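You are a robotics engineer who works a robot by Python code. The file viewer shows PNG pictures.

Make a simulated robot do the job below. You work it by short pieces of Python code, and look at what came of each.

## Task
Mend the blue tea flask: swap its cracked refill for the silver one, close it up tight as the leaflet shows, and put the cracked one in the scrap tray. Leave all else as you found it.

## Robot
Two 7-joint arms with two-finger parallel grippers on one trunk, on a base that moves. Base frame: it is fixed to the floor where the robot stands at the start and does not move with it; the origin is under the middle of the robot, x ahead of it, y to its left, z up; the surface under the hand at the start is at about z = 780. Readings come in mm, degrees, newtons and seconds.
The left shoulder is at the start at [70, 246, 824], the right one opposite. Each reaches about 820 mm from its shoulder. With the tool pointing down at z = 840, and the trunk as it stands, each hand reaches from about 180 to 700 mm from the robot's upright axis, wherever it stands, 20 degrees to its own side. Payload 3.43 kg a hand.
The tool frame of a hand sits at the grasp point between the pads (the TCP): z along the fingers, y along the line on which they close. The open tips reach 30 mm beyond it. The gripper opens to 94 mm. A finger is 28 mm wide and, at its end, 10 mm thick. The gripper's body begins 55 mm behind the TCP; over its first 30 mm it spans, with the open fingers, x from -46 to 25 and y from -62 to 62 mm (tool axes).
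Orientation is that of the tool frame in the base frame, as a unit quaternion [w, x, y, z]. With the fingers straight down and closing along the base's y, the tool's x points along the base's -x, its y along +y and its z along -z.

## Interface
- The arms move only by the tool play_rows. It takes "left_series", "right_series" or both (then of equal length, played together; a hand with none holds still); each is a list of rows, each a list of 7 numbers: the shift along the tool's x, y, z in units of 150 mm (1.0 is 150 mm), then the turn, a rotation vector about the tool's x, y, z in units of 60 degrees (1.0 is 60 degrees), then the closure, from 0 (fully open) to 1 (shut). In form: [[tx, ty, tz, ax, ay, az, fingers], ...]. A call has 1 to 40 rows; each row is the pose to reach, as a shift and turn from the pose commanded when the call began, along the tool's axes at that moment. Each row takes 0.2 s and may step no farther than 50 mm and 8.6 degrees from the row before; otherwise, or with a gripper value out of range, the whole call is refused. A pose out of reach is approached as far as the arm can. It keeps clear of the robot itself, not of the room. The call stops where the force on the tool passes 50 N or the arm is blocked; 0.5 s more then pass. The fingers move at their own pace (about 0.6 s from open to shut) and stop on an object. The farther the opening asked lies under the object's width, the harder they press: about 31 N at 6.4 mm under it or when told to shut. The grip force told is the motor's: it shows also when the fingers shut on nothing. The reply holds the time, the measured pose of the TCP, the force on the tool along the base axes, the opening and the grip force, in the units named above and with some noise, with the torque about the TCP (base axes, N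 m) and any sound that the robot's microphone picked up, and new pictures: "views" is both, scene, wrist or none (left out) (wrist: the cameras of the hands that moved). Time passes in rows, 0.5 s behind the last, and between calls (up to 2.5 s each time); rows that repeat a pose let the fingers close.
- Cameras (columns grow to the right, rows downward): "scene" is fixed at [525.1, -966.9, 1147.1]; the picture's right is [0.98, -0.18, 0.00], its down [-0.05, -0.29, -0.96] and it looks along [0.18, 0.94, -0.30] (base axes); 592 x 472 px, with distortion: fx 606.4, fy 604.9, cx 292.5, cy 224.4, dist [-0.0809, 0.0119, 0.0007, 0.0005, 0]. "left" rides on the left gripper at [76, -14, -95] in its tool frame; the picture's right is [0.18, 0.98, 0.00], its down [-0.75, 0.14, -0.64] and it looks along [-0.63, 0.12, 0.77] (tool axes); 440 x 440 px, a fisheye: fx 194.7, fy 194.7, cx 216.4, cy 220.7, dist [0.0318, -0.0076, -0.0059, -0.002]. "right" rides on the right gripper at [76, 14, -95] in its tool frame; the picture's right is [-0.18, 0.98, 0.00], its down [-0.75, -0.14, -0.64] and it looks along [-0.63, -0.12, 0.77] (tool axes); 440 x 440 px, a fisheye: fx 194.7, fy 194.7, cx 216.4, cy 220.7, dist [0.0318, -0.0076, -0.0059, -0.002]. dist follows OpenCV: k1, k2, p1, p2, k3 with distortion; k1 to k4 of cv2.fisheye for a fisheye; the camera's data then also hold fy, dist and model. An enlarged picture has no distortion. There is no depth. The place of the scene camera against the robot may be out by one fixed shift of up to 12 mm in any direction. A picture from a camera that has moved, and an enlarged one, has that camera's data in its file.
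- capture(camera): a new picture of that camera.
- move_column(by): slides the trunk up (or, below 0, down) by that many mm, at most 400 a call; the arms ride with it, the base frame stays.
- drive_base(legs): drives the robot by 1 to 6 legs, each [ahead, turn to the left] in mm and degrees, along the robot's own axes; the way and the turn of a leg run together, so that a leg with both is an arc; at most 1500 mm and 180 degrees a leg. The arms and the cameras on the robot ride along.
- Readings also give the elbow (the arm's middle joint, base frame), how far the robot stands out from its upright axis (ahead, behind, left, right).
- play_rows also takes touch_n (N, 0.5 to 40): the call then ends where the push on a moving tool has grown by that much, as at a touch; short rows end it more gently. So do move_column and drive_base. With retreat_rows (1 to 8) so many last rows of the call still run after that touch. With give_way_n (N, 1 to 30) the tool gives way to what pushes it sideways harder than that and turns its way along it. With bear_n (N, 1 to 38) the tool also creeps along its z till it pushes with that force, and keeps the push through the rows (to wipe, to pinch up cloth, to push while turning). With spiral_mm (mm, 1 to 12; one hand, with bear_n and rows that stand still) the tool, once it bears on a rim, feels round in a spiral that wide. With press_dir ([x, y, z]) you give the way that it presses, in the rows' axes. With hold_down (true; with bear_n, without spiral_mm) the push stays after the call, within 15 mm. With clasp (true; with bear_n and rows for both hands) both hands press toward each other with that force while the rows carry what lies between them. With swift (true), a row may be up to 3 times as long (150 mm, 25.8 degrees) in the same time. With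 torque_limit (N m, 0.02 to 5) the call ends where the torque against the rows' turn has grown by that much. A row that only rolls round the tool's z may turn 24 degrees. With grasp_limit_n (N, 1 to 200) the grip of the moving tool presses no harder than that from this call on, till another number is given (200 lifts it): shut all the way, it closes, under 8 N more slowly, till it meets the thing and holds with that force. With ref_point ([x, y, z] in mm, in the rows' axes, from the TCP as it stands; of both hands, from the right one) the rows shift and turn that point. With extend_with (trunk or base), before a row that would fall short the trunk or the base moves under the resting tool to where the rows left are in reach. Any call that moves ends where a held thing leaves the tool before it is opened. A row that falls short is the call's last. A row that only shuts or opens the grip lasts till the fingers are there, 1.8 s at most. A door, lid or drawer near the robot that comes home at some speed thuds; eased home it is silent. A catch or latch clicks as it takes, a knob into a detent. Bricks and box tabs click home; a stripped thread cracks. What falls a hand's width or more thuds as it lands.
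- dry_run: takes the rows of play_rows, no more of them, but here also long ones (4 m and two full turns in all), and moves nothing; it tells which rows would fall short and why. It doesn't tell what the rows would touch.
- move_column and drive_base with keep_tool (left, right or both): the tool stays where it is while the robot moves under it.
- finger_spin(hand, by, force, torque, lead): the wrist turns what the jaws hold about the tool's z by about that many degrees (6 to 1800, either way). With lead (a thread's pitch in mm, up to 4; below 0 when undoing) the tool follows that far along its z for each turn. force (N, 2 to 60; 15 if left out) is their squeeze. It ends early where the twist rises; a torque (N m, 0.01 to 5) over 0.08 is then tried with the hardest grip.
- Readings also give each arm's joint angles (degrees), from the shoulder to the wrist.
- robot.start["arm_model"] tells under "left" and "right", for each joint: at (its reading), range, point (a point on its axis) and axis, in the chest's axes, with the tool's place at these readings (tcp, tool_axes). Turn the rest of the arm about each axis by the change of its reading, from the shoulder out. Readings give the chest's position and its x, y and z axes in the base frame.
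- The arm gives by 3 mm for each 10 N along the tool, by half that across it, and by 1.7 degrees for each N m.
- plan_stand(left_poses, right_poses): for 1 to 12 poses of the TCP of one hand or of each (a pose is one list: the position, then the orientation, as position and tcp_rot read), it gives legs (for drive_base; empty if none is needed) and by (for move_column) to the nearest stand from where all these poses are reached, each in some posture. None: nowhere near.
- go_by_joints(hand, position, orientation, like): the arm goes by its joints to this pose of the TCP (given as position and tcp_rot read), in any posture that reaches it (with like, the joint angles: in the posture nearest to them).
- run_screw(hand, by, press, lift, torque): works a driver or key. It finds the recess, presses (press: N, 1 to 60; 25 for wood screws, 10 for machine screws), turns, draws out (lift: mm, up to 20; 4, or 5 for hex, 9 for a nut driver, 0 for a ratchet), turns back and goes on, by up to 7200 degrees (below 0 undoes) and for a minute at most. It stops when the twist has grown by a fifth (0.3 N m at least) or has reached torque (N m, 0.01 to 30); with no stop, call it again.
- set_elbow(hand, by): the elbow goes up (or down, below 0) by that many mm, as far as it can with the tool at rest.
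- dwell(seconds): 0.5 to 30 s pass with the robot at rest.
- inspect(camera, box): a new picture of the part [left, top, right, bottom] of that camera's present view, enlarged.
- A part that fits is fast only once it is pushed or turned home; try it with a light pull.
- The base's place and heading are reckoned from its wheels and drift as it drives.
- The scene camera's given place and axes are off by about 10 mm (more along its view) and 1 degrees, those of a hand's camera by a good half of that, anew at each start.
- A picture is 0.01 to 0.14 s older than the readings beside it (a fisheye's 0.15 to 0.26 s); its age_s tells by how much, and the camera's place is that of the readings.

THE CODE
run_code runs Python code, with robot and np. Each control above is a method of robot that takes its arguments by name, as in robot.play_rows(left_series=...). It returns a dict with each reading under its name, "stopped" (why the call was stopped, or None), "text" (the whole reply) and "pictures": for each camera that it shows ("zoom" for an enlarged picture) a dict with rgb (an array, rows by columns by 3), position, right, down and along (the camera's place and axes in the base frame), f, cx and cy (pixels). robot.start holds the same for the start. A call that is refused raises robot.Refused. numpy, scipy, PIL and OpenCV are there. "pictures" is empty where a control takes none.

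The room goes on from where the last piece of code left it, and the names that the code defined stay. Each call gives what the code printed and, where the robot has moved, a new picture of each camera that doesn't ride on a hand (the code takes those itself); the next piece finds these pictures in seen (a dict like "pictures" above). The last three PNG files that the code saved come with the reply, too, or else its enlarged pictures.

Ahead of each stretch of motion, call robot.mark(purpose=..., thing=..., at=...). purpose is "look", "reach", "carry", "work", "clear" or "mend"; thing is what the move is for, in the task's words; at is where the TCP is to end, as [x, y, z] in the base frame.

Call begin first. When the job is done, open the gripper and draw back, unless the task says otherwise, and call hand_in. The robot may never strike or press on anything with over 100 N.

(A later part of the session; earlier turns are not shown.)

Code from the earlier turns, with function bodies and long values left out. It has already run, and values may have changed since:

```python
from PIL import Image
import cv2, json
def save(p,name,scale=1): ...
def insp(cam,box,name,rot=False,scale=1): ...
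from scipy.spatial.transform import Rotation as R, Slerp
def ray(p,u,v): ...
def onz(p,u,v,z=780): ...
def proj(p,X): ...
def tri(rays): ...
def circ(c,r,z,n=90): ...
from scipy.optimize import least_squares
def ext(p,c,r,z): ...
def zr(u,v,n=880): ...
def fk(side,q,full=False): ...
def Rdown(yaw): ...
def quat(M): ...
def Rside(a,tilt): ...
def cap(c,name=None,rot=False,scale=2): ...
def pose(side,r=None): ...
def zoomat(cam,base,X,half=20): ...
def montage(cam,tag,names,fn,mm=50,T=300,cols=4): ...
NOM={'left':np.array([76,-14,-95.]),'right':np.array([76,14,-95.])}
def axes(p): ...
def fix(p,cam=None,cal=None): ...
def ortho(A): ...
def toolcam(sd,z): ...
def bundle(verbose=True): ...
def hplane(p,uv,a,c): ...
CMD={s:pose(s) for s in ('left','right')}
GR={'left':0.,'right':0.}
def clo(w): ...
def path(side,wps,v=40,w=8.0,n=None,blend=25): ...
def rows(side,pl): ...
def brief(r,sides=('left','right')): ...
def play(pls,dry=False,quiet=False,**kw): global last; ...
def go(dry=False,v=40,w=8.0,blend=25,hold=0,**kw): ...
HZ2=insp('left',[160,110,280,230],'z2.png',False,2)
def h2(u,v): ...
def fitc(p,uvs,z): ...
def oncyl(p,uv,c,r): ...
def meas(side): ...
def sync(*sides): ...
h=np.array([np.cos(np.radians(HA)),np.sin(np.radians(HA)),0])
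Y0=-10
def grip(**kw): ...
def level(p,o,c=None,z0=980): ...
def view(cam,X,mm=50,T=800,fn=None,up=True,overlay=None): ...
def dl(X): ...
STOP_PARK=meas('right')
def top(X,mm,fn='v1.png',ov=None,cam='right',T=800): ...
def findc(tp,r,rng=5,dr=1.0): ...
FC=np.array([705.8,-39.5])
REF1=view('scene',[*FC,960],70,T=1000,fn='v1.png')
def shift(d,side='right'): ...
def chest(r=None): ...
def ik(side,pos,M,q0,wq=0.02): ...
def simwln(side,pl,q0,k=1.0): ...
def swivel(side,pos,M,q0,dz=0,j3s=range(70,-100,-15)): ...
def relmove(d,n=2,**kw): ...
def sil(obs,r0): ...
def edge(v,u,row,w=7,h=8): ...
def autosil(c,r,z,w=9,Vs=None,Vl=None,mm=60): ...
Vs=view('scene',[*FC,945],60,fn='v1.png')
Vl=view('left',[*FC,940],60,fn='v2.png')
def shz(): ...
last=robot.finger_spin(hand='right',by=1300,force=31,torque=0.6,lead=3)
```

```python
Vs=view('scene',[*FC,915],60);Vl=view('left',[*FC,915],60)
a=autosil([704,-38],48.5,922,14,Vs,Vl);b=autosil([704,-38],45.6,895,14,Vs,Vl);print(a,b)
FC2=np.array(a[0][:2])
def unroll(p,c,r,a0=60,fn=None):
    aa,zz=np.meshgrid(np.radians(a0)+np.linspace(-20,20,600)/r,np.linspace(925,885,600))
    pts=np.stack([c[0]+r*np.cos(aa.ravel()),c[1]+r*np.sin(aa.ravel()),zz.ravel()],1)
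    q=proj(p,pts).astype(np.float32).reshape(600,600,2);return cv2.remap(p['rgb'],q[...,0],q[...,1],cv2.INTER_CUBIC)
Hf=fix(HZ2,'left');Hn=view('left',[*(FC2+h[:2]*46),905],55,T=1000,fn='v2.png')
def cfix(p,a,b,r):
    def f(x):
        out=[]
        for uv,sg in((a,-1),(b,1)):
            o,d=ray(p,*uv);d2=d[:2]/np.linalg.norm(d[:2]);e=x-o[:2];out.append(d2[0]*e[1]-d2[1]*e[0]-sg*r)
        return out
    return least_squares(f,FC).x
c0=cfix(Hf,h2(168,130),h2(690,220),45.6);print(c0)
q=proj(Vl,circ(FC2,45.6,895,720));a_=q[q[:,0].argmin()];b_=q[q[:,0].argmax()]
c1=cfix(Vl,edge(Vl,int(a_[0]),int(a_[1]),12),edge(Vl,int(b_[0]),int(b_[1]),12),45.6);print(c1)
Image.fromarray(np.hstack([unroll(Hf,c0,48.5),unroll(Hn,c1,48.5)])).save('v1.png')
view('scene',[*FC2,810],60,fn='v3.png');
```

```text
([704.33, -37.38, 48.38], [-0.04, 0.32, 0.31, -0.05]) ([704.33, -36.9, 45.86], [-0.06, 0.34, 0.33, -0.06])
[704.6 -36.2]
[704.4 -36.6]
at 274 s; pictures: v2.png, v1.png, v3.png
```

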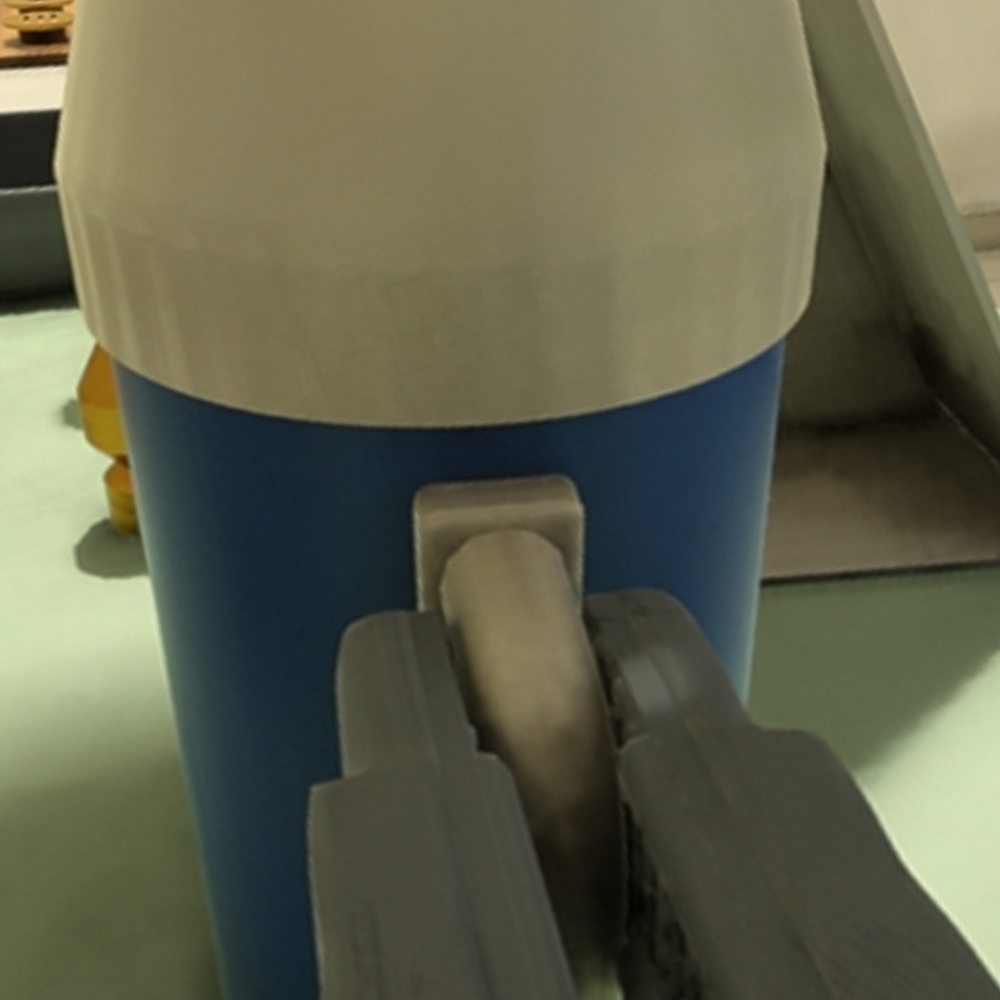

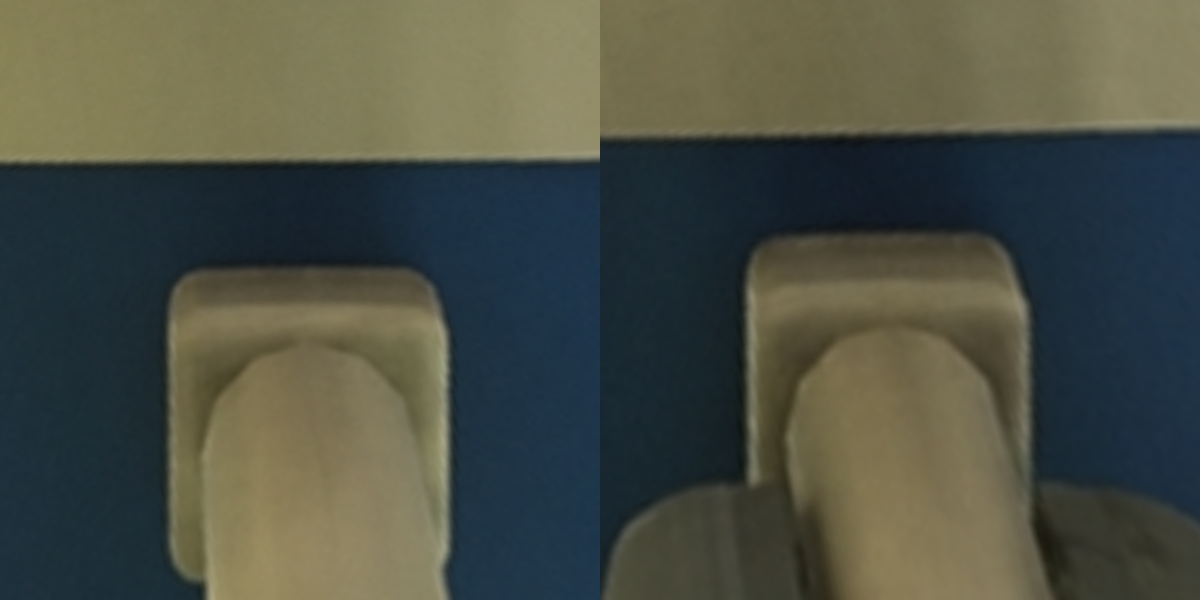

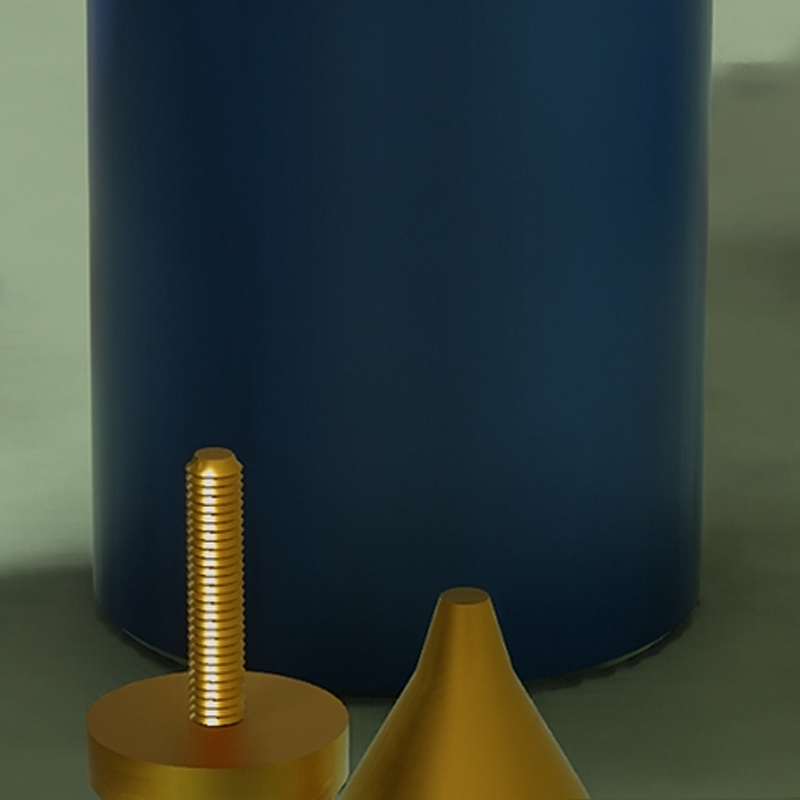

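```python
sync('right');GR['right']=clo(81)
p,M=CMD['right'];c=STOP_PARK[0][:2]
robot.mark(purpose="reach",thing="flask stopper",at=[*map(float,STOP_PARK[0])])
wps=[([*p[:2],1065],Rdown(28),80),([560,112,1060],Rdown(62),62),([*c,980],Rdown(69),58),([*c,862],Rdown(69),58)]
t=go(dry=True,right=wps+[([*c,833],None,None)],v=32,blend=25)
if 'every row' in t:
    go(right=wps,v=32,blend=25)
    tp=top([*c,820.5],40,ov=[19]);RC=findc(tp,19,dr=0.5);print(RC);print(meas('right')[0],cap('right')['position']-pose('right')[1]@NOM['right'])
```

```text
dry {'right': 17} every row is in reach
t 277.6 stopped: None {"right joints allow a turn about the tool's z of": [10.0, -250.0]}
left [751.1  39.  891.8] cmd [748.4  40.8 892. ] z-ax [-0.494, -0.858, -0.139] yaw 60.1 F [-0.6, 0.0, 0.2] T [-0.07, -0.08, -0.1] open 13.6 grip 31.4 
   q [96.7, 1.2, 21.4, 59.2, 81.2, -108.9, 77.0] elbow [610.5, 275.9, 1147.9] {}
right [539.4 136.5 859.3] cmd [538.3 136.4 862. ] z-ax [0.004, -0.002, -1.0] yaw 69.0 F [-0.2, 0.2, 0.0] T [0.01, 0.01, -0.04] open 59.0 grip 0.1 
   q [124.5, -16.9, 57.5, 107.6, -47.3, -51.5, 51.1] elbow [581.3, -101.9, 1280.2] {}
chest z 1139.7
(array([537.5, 135.8]), 20.23, 3.45)
[539.6 137.  859.3] [539.5 137.1 858.9]
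at 278 s; pictures: scene, v1.png
```

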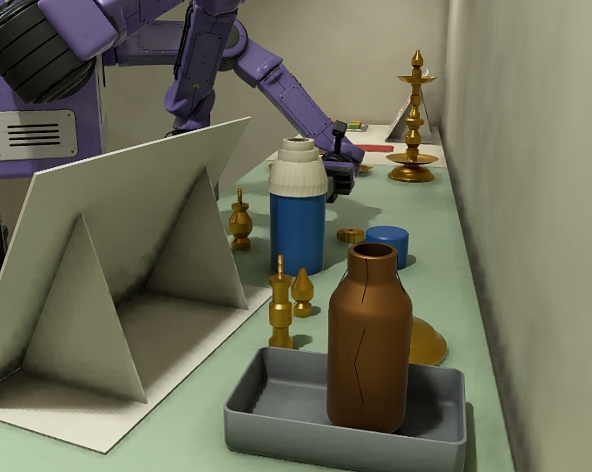

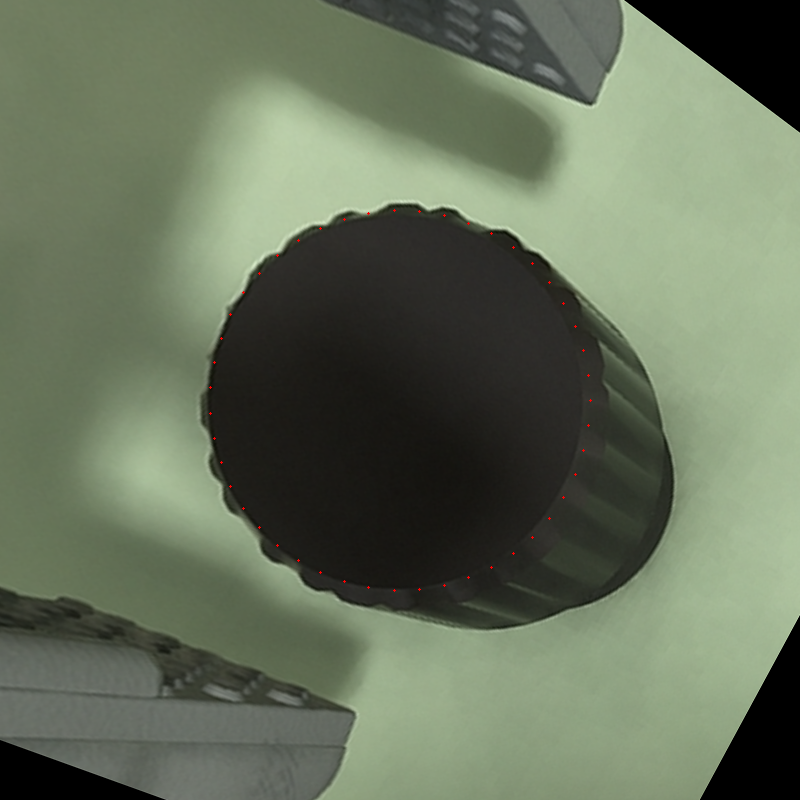

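```python
Vs=view('scene',[*FC,990],50);Vl=view('left',[*FC,990],50)
a=autosil([704.3,-37.5],25.1,989,14,Vs,Vl);b=autosil([704.3,-37.5],33.2,974,14,Vs,Vl);print(a,b)
p=shift([-0.9,0,-26])
go(right=[(p,Rdown(69),54)],v=14)
p,M=CMD['right']
play({'right':[(p,M,1.0)]*2})
FN=np.array([704.5,-37.7])
if 39<last['right_opening']<44:
    robot.mark(purpose="carry",thing="flask stopper",at=[*map(float,FN),1039])
    wps=[([*p[:2],990],None,None),([570,100,1090],Rdown(105),None),([*FN,1090],Rdown(170),None),([*FN,1061],Rdown(170),None)]
    t=go(dry=True,right=wps,v=30,blend=22)
    if 'every row' in t:
        go(right=wps,v=30,blend=22)
        Vs=view('scene',[*FC,1005],40,fn='v2.png');Vl=view('left',[*FC,1000],40,fn='v3.png')
        p,M=meas('right');zt=p[2]-13
        tp=top([*FN,zt],40,ov=[19],fn=None);print(p,cap('right')['position']-M@NOM['right'],findc(tp,19))
        tp=top([*FN,996.5],40,ov=[25,17.4]);print(findc(tp,17.4,dr=0),findc(tp,25,dr=0))
```

```text
([704.89, -38.39, 24.86], [-0.12, 0.28, 0.27, -0.13]) ([697.7, -69.14, 29.47], [-1.42, 3.68, 3.64, -1.46])
t 278.8 stopped: None {"right joints allow a turn about the tool's z of": [30.0, -250.0]}
left [751.2  39.  891.8] cmd [748.4  40.8 892. ] z-ax [-0.495, -0.858, -0.14] yaw 60.0 F [-0.8, 0.0, 1.0] T [-0.07, -0.01, -0.06] open 13.6 grip 30.8 
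   q [96.9, 1.3, 21.4, 59.5, 81.2, -108.9, 77.1] elbow [610.5, 275.9, 1147.9] {}
right [538.5 134.3 836.6] cmd [537.4 136.4 836. ] z-ax [0.004, -0.002, -1.0] yaw 69.0 F [0.3, -0.2, -0.5] T [0.04, 0.01, 0.01] open 55.2 grip 0.1 
   q [117.1, -15.6, 57.2, 106.7, -55.4, -54.6, 56.4] elbow [599.4, -107.5, 1248.4] {}
chest z 1138.5
t 279.5 stopped: None {"right joints allow a turn about the tool's z of": [30.0, -250.0]}
left [751.2  39.  891.8] cmd [748.4  40.8 892. ] z-ax [-0.493, -0.859, -0.139] yaw 60.1 F [-1.0, -0.9, 0.3] T [-0.06, -0.03, -0.08] open 13.6 grip 30.8 
   q [96.9, 1.3, 21.4, 59.5, 81.2, -108.9, 77.0] elbow [610.5, 275.9, 1147.9] {'left_mean force': [-1.13, 0.33, 0.48]}
right [538.6 134.5 836.3] cmd [537.4 136.4 836. ] z-ax [0.004, -0.002, -1.0] yaw 69.0 F [0.0, -0.4, 0.6] T [-0.06, 0.02, 0.01] open 40.4 grip 30.8 
   q [117.1, -15.7, 57.2, 106.6, -55.4, -54.6, 56.5] elbow [599.4, -107.5, 1248.4] {'right_mean force': [0.01, -0.31, 0.13]}
chest z 1138.5
dry {'right': 20} every row is in reach
t 284.2 stopped: None {"right joints allow a turn about the tool's z of": [300.0, -150.0]}
left [751.2  39.  891.8] cmd [748.4  40.8 892. ] z-ax [-0.493, -0.859, -0.139] yaw 60.1 F [-1.1, 0.5, 0.5] T [-0.05, -0.14, -0.11] open 13.6 grip 31.3 
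   q [96.8, 1.3, 21.4, 59.3, 81.2, -108.9, 77.0] elbow [610.5, 275.9, 1147.9] {}
right [ 704.3  -38.4 1061.1] cmd [ 704.5  -37.7 1061. ] z-ax [0.0, -0.0, -1.0] yaw 170.1 F [-0.1, 0.1, -0.6] T [0.01, 0.02, 0.03] open 40.4 grip 31.1 
   q [103.1, 36.3, 94.5, 109.5, -34.4, -121.1, -49.4] elbow [617.3, -354.3, 1197.5] {}
chest z 1139.1
[ 704.6  -38.5 1061.4] [ 704.9  -38.6 1061.7] (array([705.2, -39.1]), 18.61, 2.27)
(array([704. , -38.4]), 17.5, 2.71) (array([704.1, -38.4]), 25.04, 1.77)
at 284 s; pictures: scene, v2.png, v3.png, v1.png
```

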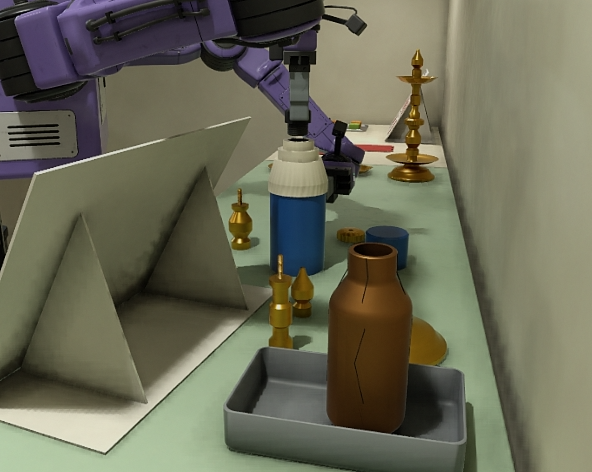

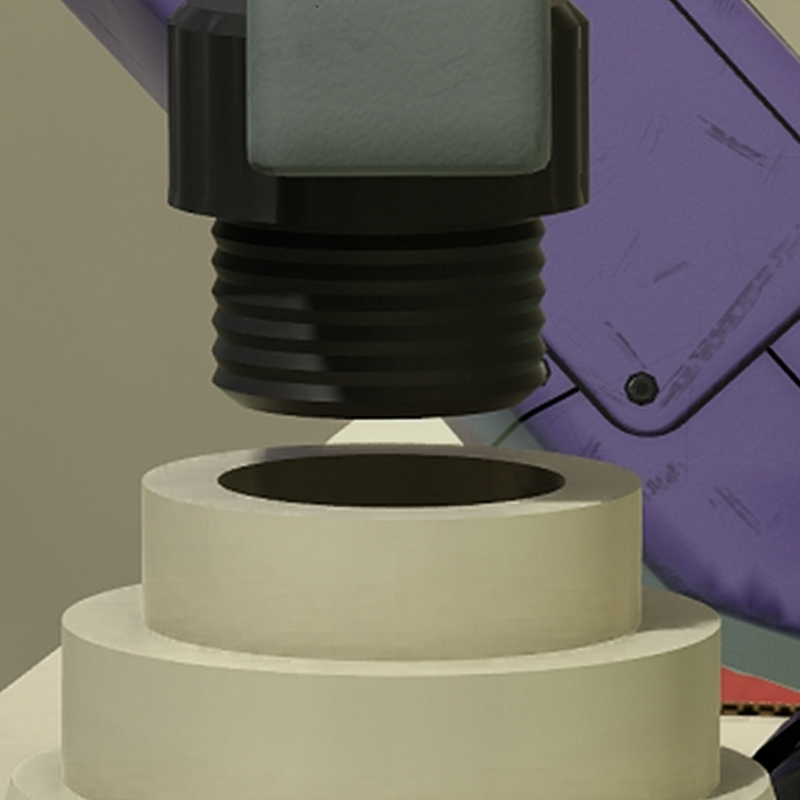

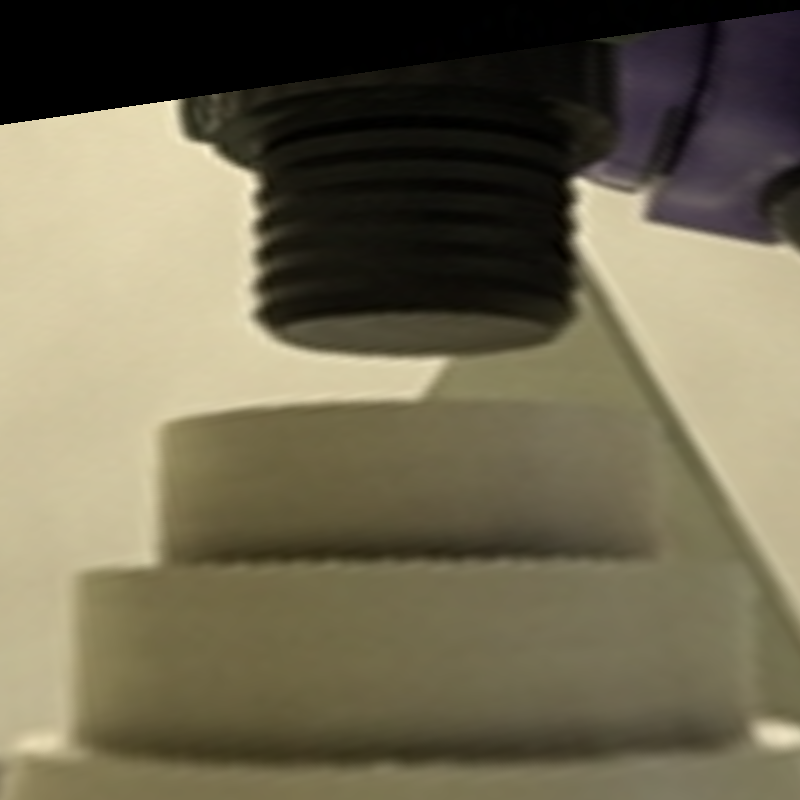

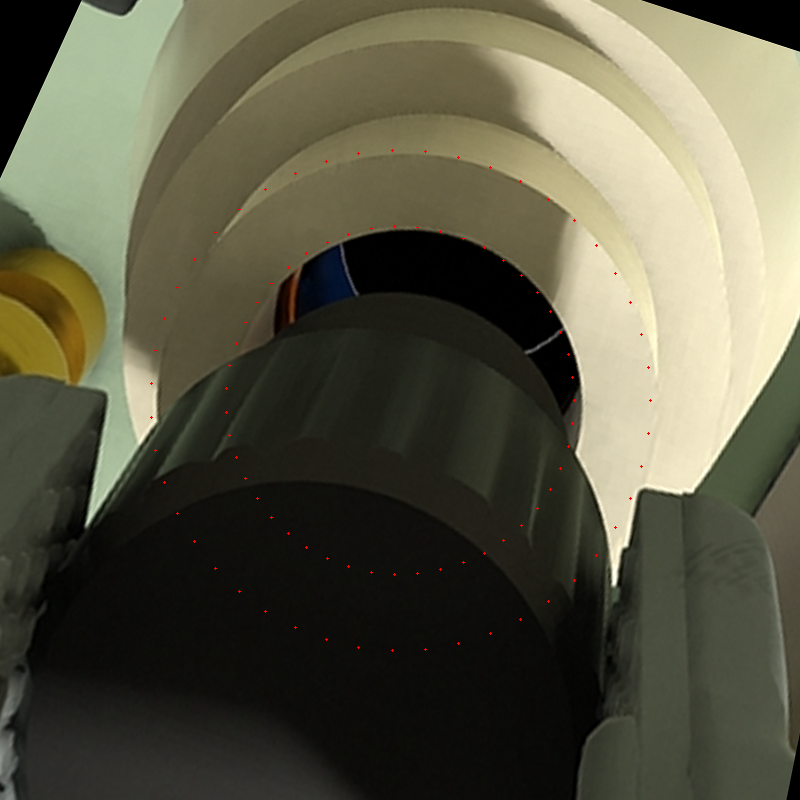

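```python
p,M=CMD['right']
play({'right':[(p+[1.2,0.4,-d],M,1.0) for d in (2,5,8,10,12,14,16,18,20,21.5,23,24.5,26)]},touch_n=5)
Vs=view('scene',[*FC,1005],40,fn='v2.png');Vl=view('left',[*FC,1000],40,fn='v3.png')
```

```text
t 286.9 stopped: stopped in row 11 (right hand): the force on the tool changed by as much as was asked; the commanded pose now lies on the row's line, as far along as the tool got {"right joints allow a turn about the tool's z of": [300.0, -150.0], 'stopped in row 11 (right hand)': "the force on the tool changed by as much as was asked; the commanded pose now lies on the row's line, as far along as the tool got"}
left [751.2  39.1 891.6] cmd [748.4  40.8 892. ] z-ax [-0.492, -0.859, -0.142] yaw 60.1 F [0.6, 0.1, -0.3] T [0.04, -0.01, 0.02] open 13.6 grip 31.9 
   q [96.9, 1.3, 21.2, 59.5, 81.1, -108.6, 76.6] elbow [612.5, 281.7, 1147.4] {}
right [ 706.1  -37.7 1042.4] cmd [ 706.1  -37.7 1042.4] z-ax [0.002, 0.002, -1.0] yaw 170.1 F [-0.5, -0.1, 0.1] T [0.07, -0.05, -0.01] open 40.4 grip 31.5 
   q [100.0, 36.5, 94.7, 110.4, -37.9, -119.8, -49.8] elbow [617.4, -360.3, 1184.7] {}
chest z 1139.2
at 287 s; pictures: scene, v2.png, v3.png
```

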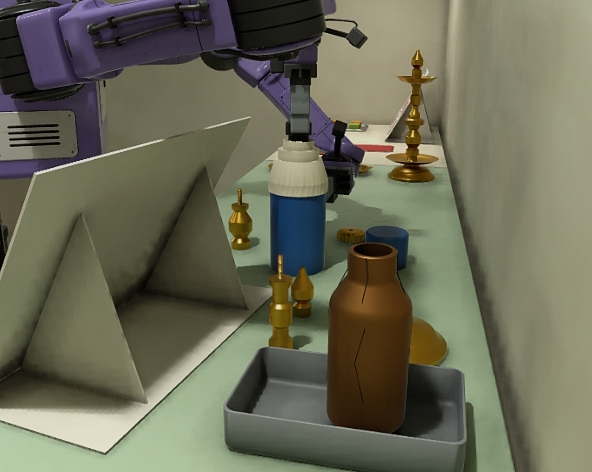

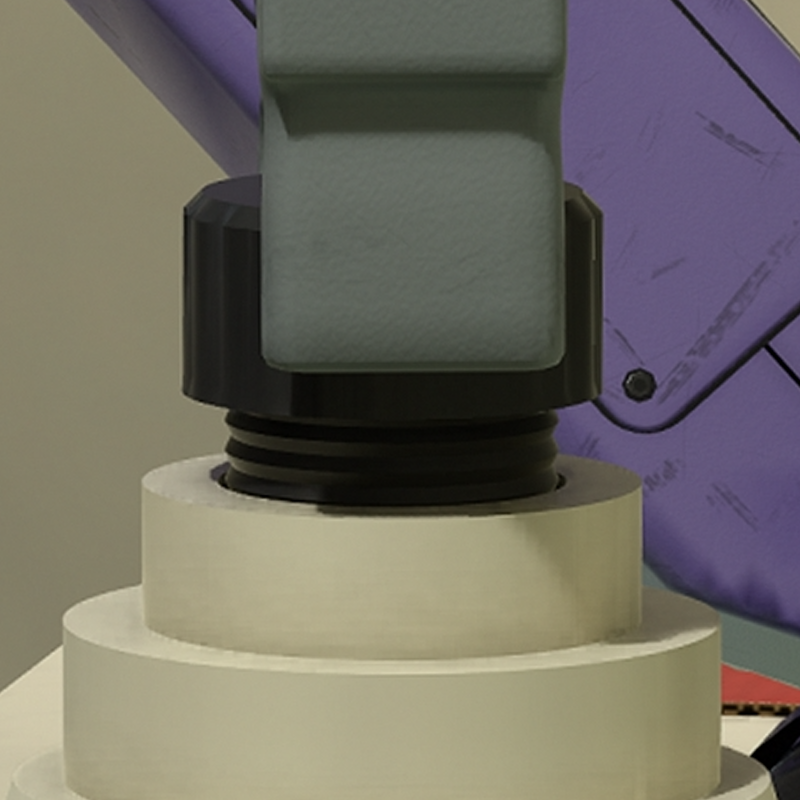

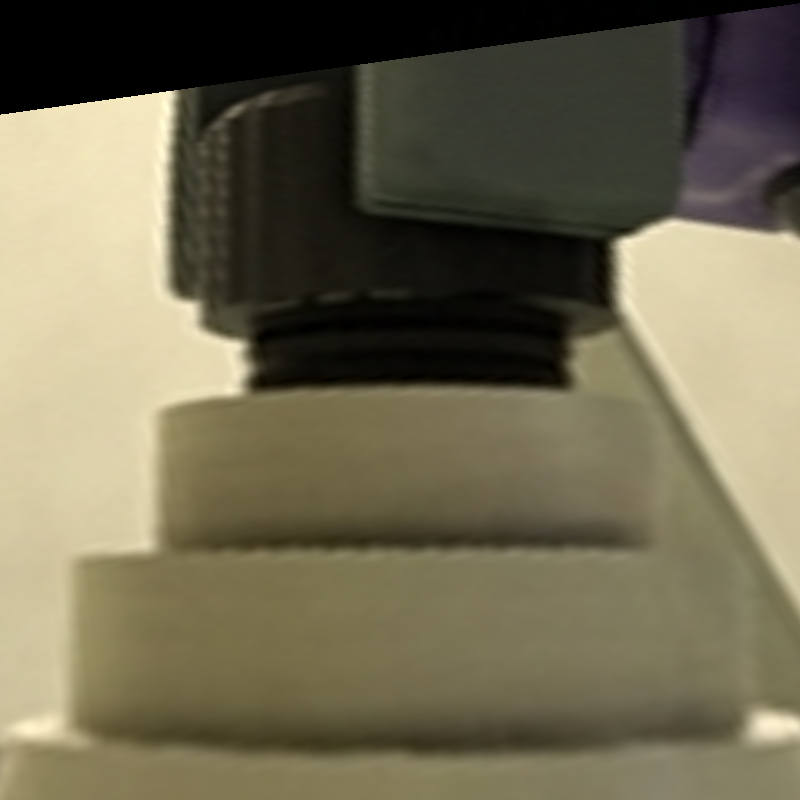

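```python
sync('right');p,M=CMD['right'];ax=p+M@np.array([-2.1,0,0])
robot.mark(purpose="work",thing="flask stopper",at=[*map(float,FN),1030])
pl=[]
angs=np.r_[8,np.linspace(22,172,11),180]
for a in angs:
    Rz=R.from_euler('z',-a,degrees=True).as_matrix()
    pl.append((ax+Rz@(p-ax)+[0,0,-1.0-a/120],Rz@M,1.0))
play({'right':pl},swift=True,torque_limit=0.3)
Vs=view('scene',[*FC,1005],40,fn='v1.png')
if not last['stopped']:
    grip(right=54,quiet=True)
    z=CMD['right'][0][2]
    go(right=[([*ax[:2],z-1],Rdown(80),None),([*ax[:2],z-1.5],Rdown(170),None)],w=22,swift=True)
    Vs=view('scene',[*FC,1005],40,fn='v2.png');Vl=view('left',[*FC,1000],40,fn='v3.png')
```

```text
t 290.1 stopped: None {"right joints allow a turn about the tool's z of": [120.0, -330.0]}
left [750.9  39.2 891.7] cmd [748.4  40.8 892. ] z-ax [-0.495, -0.857, -0.144] yaw 59.9 F [-1.3, 0.2, 1.2] T [-0.01, -0.15, -0.16] open 13.6 grip 31.2 
   q [96.8, 1.2, 21.2, 59.3, 81.0, -108.8, 76.5] elbow [612.5, 281.7, 1147.4] {}
right [ 703.   -38.  1040.4] cmd [ 702.6  -37.8 1039.5] z-ax [-0.005, -0.008, -1.0] yaw -9.8 F [1.5, -1.1, 0.9] T [-0.08, 0.03, 0.03] open 40.4 grip 31.2 
   q [136.0, 28.1, 56.6, 110.8, -29.1, -85.4, 103.8] elbow [566.6, -327.4, 1319.9] {}
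chest z 1141.1
t 293.4 stopped: None {"right joints allow a turn about the tool's z of": [300.0, -150.0]}
left [751.1  39.  891.7] cmd [748.4  40.8 892. ] z-ax [-0.493, -0.858, -0.145] yaw 60.1 F [-0.9, -0.1, 1.3] T [0.04, -0.07, -0.08] open 13.6 grip 31.0 
   q [97.1, 1.2, 21.2, 59.7, 81.0, -108.5, 76.5] elbow [612.5, 281.7, 1147.4] {}
right [ 702.   -36.9 1038.2] cmd [ 704.7  -38.1 1038. ] z-ax [0.0, -0.0, -1.0] yaw 170.1 F [0.2, 0.0, -0.6] T [-0.02, -0.01, 0.04] open 53.3 grip 0.1 
   q [100.4, 36.5, 93.8, 111.0, -38.4, -118.6, -49.9] elbow [614.5, -358.8, 1183.7] {}
chest z 1139.4
at 293 s; pictures: scene, v1.png, v2.png, v3.png
```

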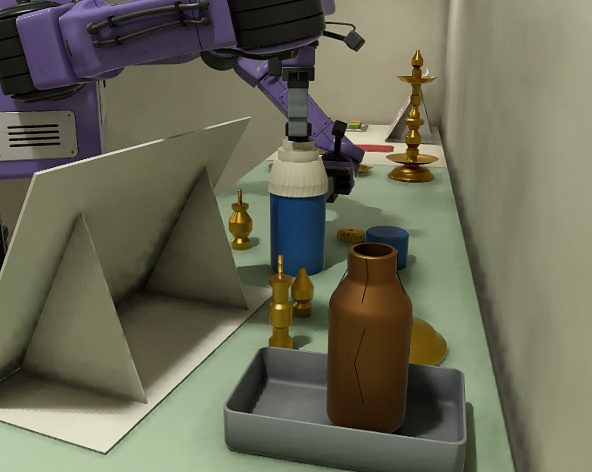

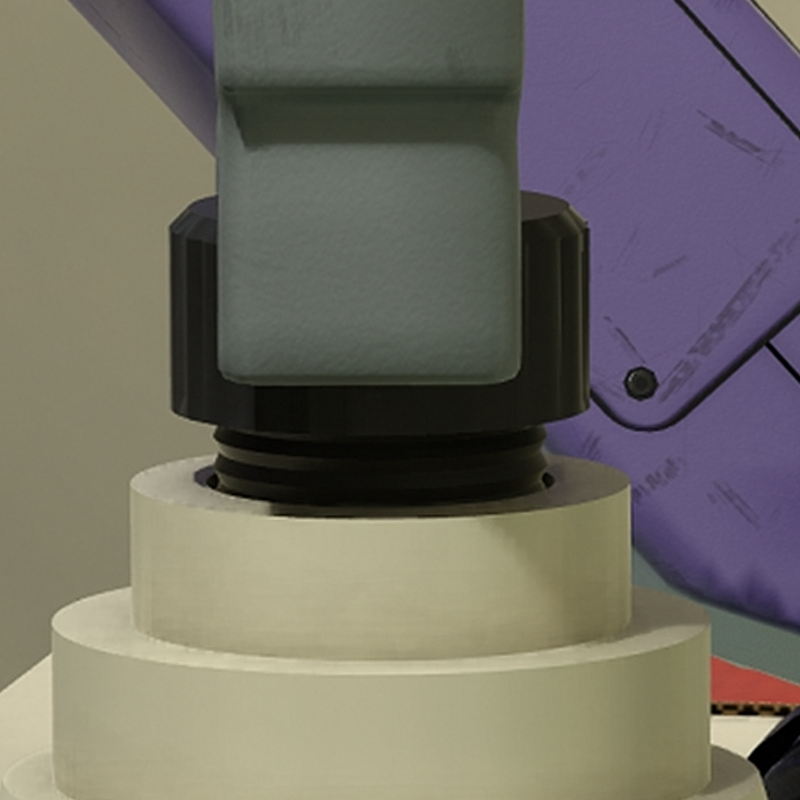

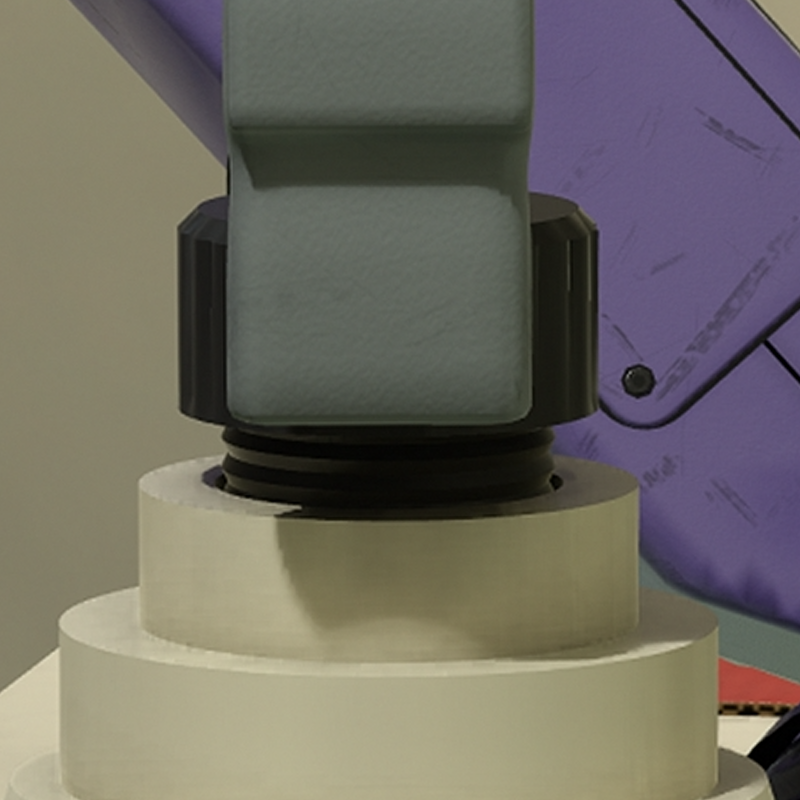

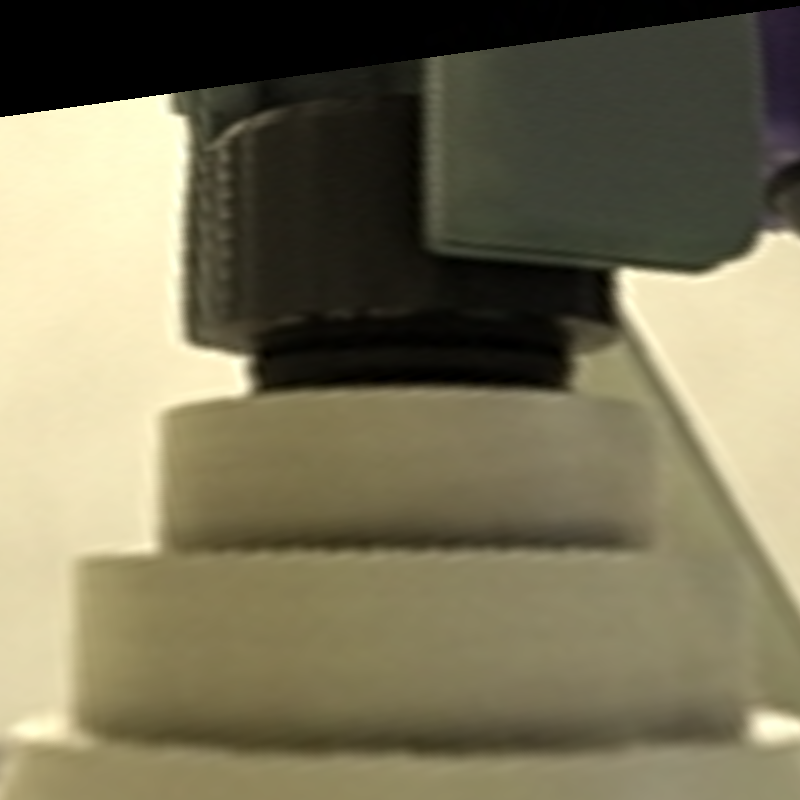

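```python
last=robot.finger_spin(hand='right',by=1080,force=31,torque=0.4,lead=3)
brief(last)
Vs=view('scene',[*FC,1005],40,fn='v2.png');Vl=view('left',[*FC,1000],40,fn='v3.png');print(shz())
```

```text
t 334.0 stopped: the twist at the wrist rose to the torque asked for {'fingers rolled': 915.0, 'strokes': 7}
left [751.   39.3 891.7] cmd [748.4  40.8 892. ] z-ax [-0.495, -0.857, -0.142] yaw 59.9 F [-0.5, 0.7, 1.2] T [-0.06, -0.07, -0.11] open 13.6 grip 30.7 
   q [97.1, 1.3, 21.3, 59.7, 81.1, -108.6, 76.5] elbow [612.5, 281.7, 1147.4] {'left_mean force': [-1.32, 0.69, 1.11]}
right [ 704.7  -37.6 1031.2] cmd [ 704.7  -38.1 1038. ] z-ax [-0.008, -0.008, -1.0] yaw 27.0 F [0.6, -0.9, 0.1] T [0.01, 0.01, -0.02] open 62.3 grip 0.0 
   q [140.3, 24.4, 50.4, 110.8, -26.5, -79.2, 61.1] elbow [554.6, -312.5, 1339.5] {'right_mean force': [0.15, -0.17, -0.01]}
chest z 1138.9
[-0.14, 0.14, 0.55]
at 334 s; pictures: scene, v2.png, v3.png, v1.png
```

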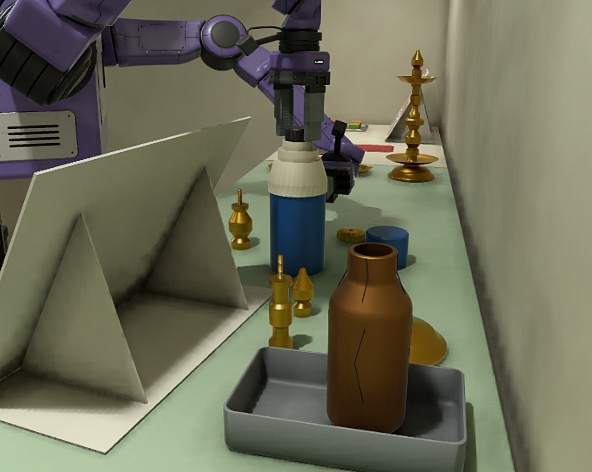

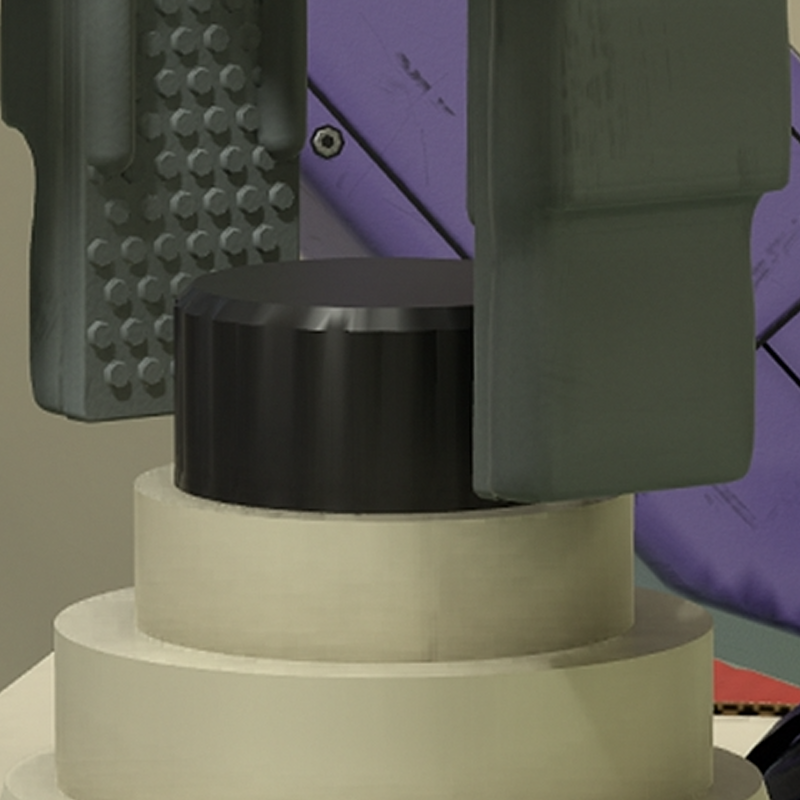

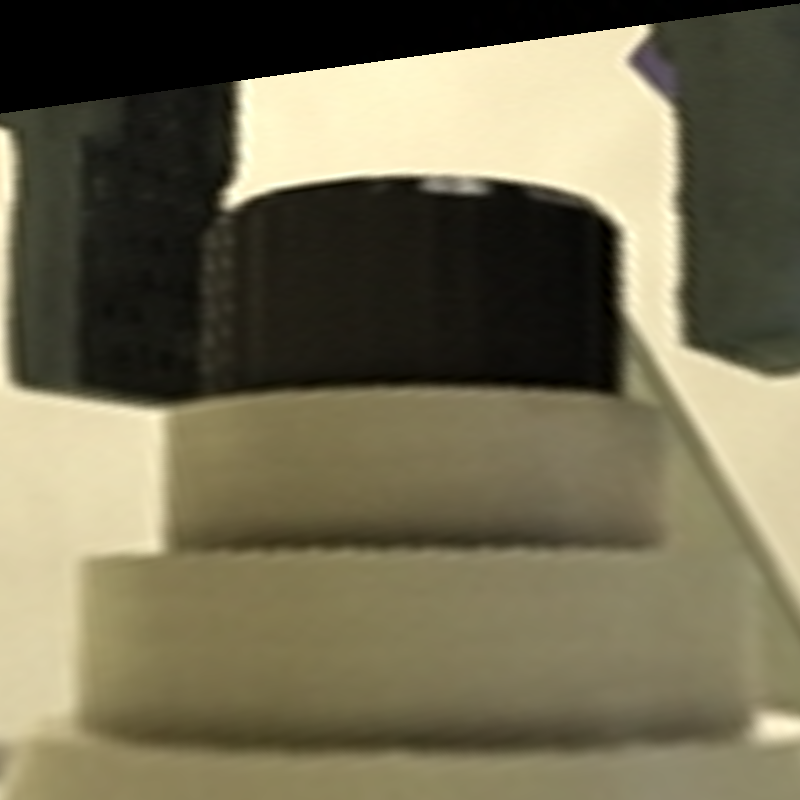

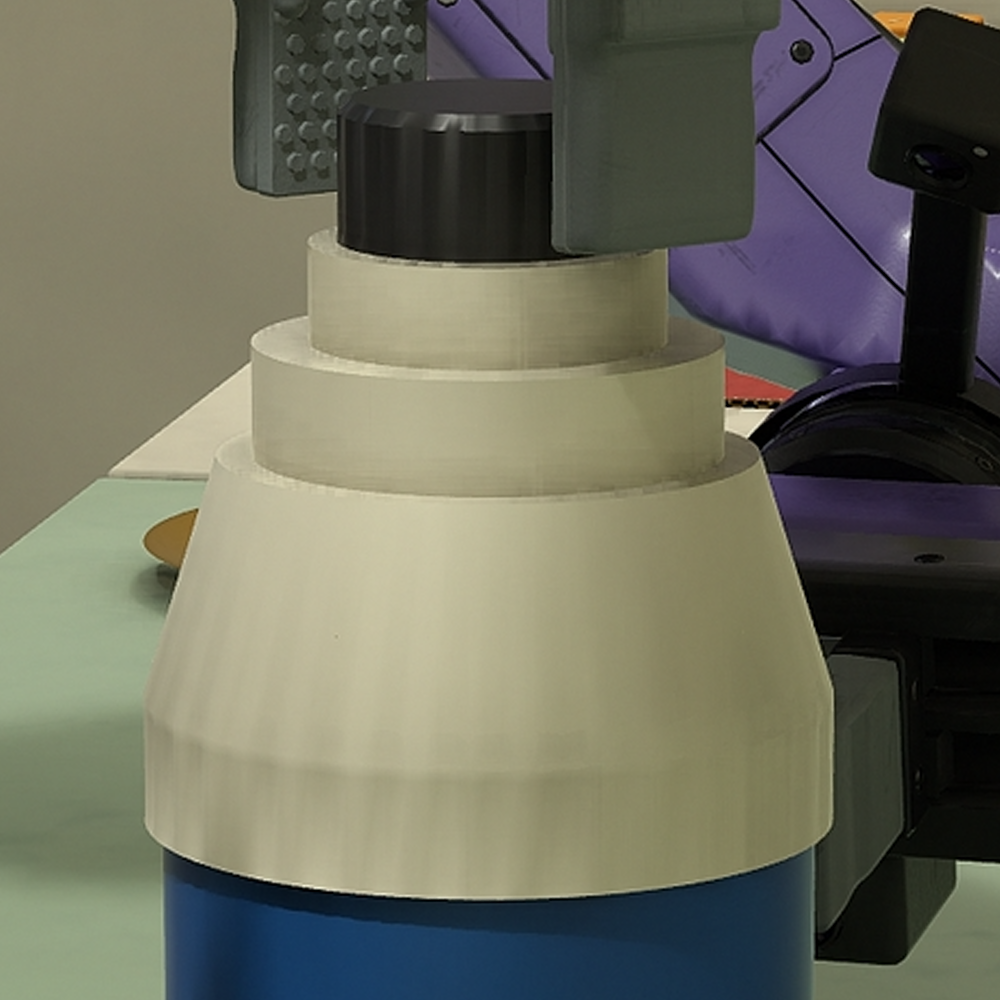

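```python
sync('right');GR['right']=clo(62)
p,M=CMD['right'];c=np.array([858.,-47.5])
robot.mark(purpose="reach",thing="flask cup",at=[858,-47.5,824])
wps=[([*p[:2],1080],Rdown(30),70),([845,-46,1072],Rdown(45),92),([*c,980],Rdown(45),92),([*c,882],Rdown(45),92)]
t=go(dry=True,right=wps+[([*c,824],None,None)],v=32,blend=22)
if 'every row' in t:
    go(right=wps,v=32,blend=22)
    tp=top([*c,837.5],50,ov=[34]);RC=findc(tp,34,dr=0.5);print(RC);print(meas('right')[0],cap('right')['position']-pose('right')[1]@NOM['right'])
    Vs=view('scene',[*FC,990],50,fn='v2.png');Vl=view('left',[*FC,990],50)
    print(autosil([704.3,-38],25.1,989,12,Vs,Vl),autosil([704.3,-38],21,1005,12,Vs,Vl))
```

```text
dry {'right': 15} every row is in reach
t 337.3 stopped: None {"right joints allow a turn about the tool's z of": [190.0, -210.0]}
left [751.   39.3 891.7] cmd [748.4  40.8 892. ] z-ax [-0.493, -0.858, -0.14] yaw 60.0 F [-1.2, -0.3, -0.3] T [0.0, -0.06, -0.08] open 13.6 grip 30.9 
   q [97.2, 1.3, 21.3, 59.7, 81.1, -108.7, 76.6] elbow [612.5, 281.7, 1147.4] {}
right [855.8 -48.  879.8] cmd [858.  -47.5 882. ] z-ax [0.001, -0.002, -1.0] yaw 45.0 F [-0.2, -0.2, -0.5] T [-0.02, -0.07, 0.01] open 90.4 grip 0.1 
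   q [107.7, 16.1, 50.5, 74.8, -40.9, -74.9, 26.5] elbow [640.8, -264.1, 1208.3] {}
chest z 1136.7
(array([858.7, -47.5]), 33.81, 2.27)
[856.3 -48.  880. ] [856.6 -48.3 879.9]
([704.31, -38.67, 25.05], [-0.03, 0.08, 0.07, -0.03]) ([704.77, -36.24, 21.21], [0.2, -0.39, -0.39, 0.2])
at 337 s; pictures: scene, v1.png, v2.png
```

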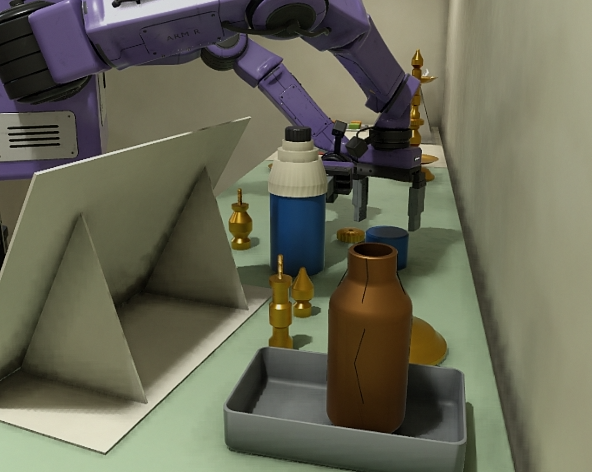

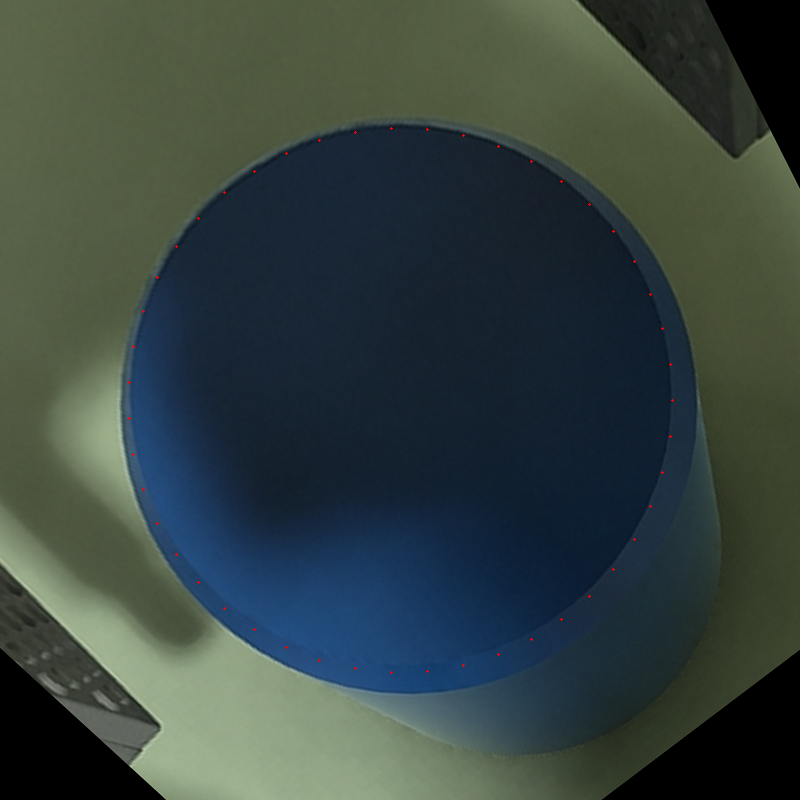

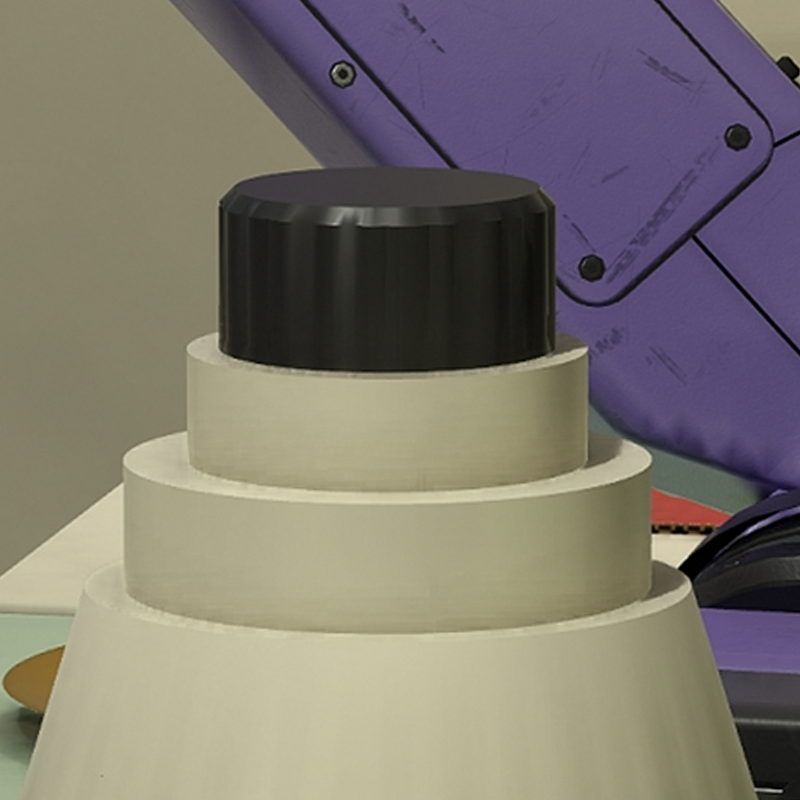

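```python
p=shift([1.5,0.6,0]);p[2]=825
go(right=[(p,Rdown(45),88)],v=24)
p,M=CMD['right']
play({'right':[(p,M,1.0)]*2})
CUPH=meas('right')[0][2]-780.5;print(CUPH)
FN=np.array([704.3,-38.0])
if 72<last['right_opening']<77:
    robot.mark(purpose="carry",thing="flask cup",at=[*map(float,FN),1010])
    wps=[([*p[:2],980],None,None),([845,-46,1095],Rdown(32),None),([*FN,1095],Rdown(Y0),None),([*FN,990+CUPH],Rdown(Y0),None)]
    t=go(dry=True,right=wps,v=30,blend=20)
    if 'every row' in t:
        go(right=wps,v=30,blend=20)
        Vs=view('scene',[*FC,990],50,fn='v2.png');Vl=view('left',[*FC,990],50,fn='v3.png')
        p,M=meas('right');zt=p[2]-CUPH+57.3
        tp=top([*FN,zt],45,ov=[34],fn=None);print(p,cap('right')['position']-M@NOM['right'],findc(tp,33.8,dr=0.5))
        tp=top([*FN,931],60,ov=[48.5]);print(findc(tp,48.5,dr=0))
```

```text
t 338.7 stopped: None {"right joints allow a turn about the tool's z of": [190.0, -210.0]}
left [751.   39.3 891.7] cmd [748.4  40.8 892. ] z-ax [-0.495, -0.857, -0.142] yaw 59.9 F [-1.3, 0.5, -0.2] T [0.0, -0.1, -0.1] open 13.6 grip 30.8 
   q [97.2, 1.3, 21.3, 59.8, 81.1, -108.6, 76.5] elbow [612.5, 281.7, 1147.4] {}
right [859.4 -46.9 824.2] cmd [859.5 -46.9 825. ] z-ax [-0.001, -0.003, -1.0] yaw 45.0 F [-0.6, 0.6, 0.2] T [0.02, 0.01, -0.03] open 87.2 grip 0.1 
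   q [101.3, 13.1, 48.3, 69.5, -43.5, -69.6, 23.4] elbow [649.7, -249.7, 1175.6] {}
chest z 1136.7
t 339.7 stopped: None {"right joints allow a turn about the tool's z of": [190.0, -210.0]}
left [751.   39.3 891.7] cmd [748.4  40.8 892. ] z-ax [-0.492, -0.859, -0.143] yaw 60.1 F [-0.1, -0.8, 0.9] T [-0.02, -0.06, -0.04] open 13.6 grip 30.3 
   q [97.2, 1.3, 21.3, 59.8, 81.1, -108.6, 76.5] elbow [612.5, 281.7, 1147.4] {'left_mean force': [-0.71, 0.29, 0.78]}
right [859.3 -46.8 824.1] cmd [859.5 -46.9 825. ] z-ax [-0.001, -0.003, -1.0] yaw 45.0 F [0.2, -0.6, -0.3] T [0.03, 0.01, -0.03] open 74.7 grip 31.0 
   q [101.3, 13.1, 48.3, 69.6, -43.5, -69.6, 23.4] elbow [649.7, -249.7, 1175.6] {'right_mean force': [0.02, 0.13, 0.17]}
chest z 1136.7
43.61047553668152
dry {'right': 18} every row is in reach
t 343.9 stopped: None {"right joints allow a turn about the tool's z of": [130.0, -330.0]}
left [751.1  39.3 891.7] cmd [748.4  40.8 892. ] z-ax [-0.492, -0.859, -0.143] yaw 60.1 F [-0.9, 0.2, 1.3] T [0.0, -0.14, -0.06] open 13.6 grip 31.2 
   q [97.2, 1.3, 21.3, 59.8, 81.1, -108.6, 76.5] elbow [612.5, 281.7, 1147.4] {}
right [ 700.8  -39.2 1036.6] cmd [ 704.3  -38.  1033.6] z-ax [0.0, 0.002, -1.0] yaw -9.9 F [0.1, -0.2, -0.6] T [0.0, 0.02, 0.01] open 74.7 grip 30.7 
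   q [148.6, 19.2, 43.0, 111.7, -19.4, -72.6, 89.5] elbow [530.2, -294.8, 1365.6] {}
chest z 1136.5
[ 701.3  -39.4 1036.6] [ 701.8  -39.7 1036.5] (array([700. , -39.2]), 33.6, 3.3)
(array([705.6, -39. ]), 48.7, 1.96)
at 344 s; pictures: scene, v2.png, v3.png, v1.png
```

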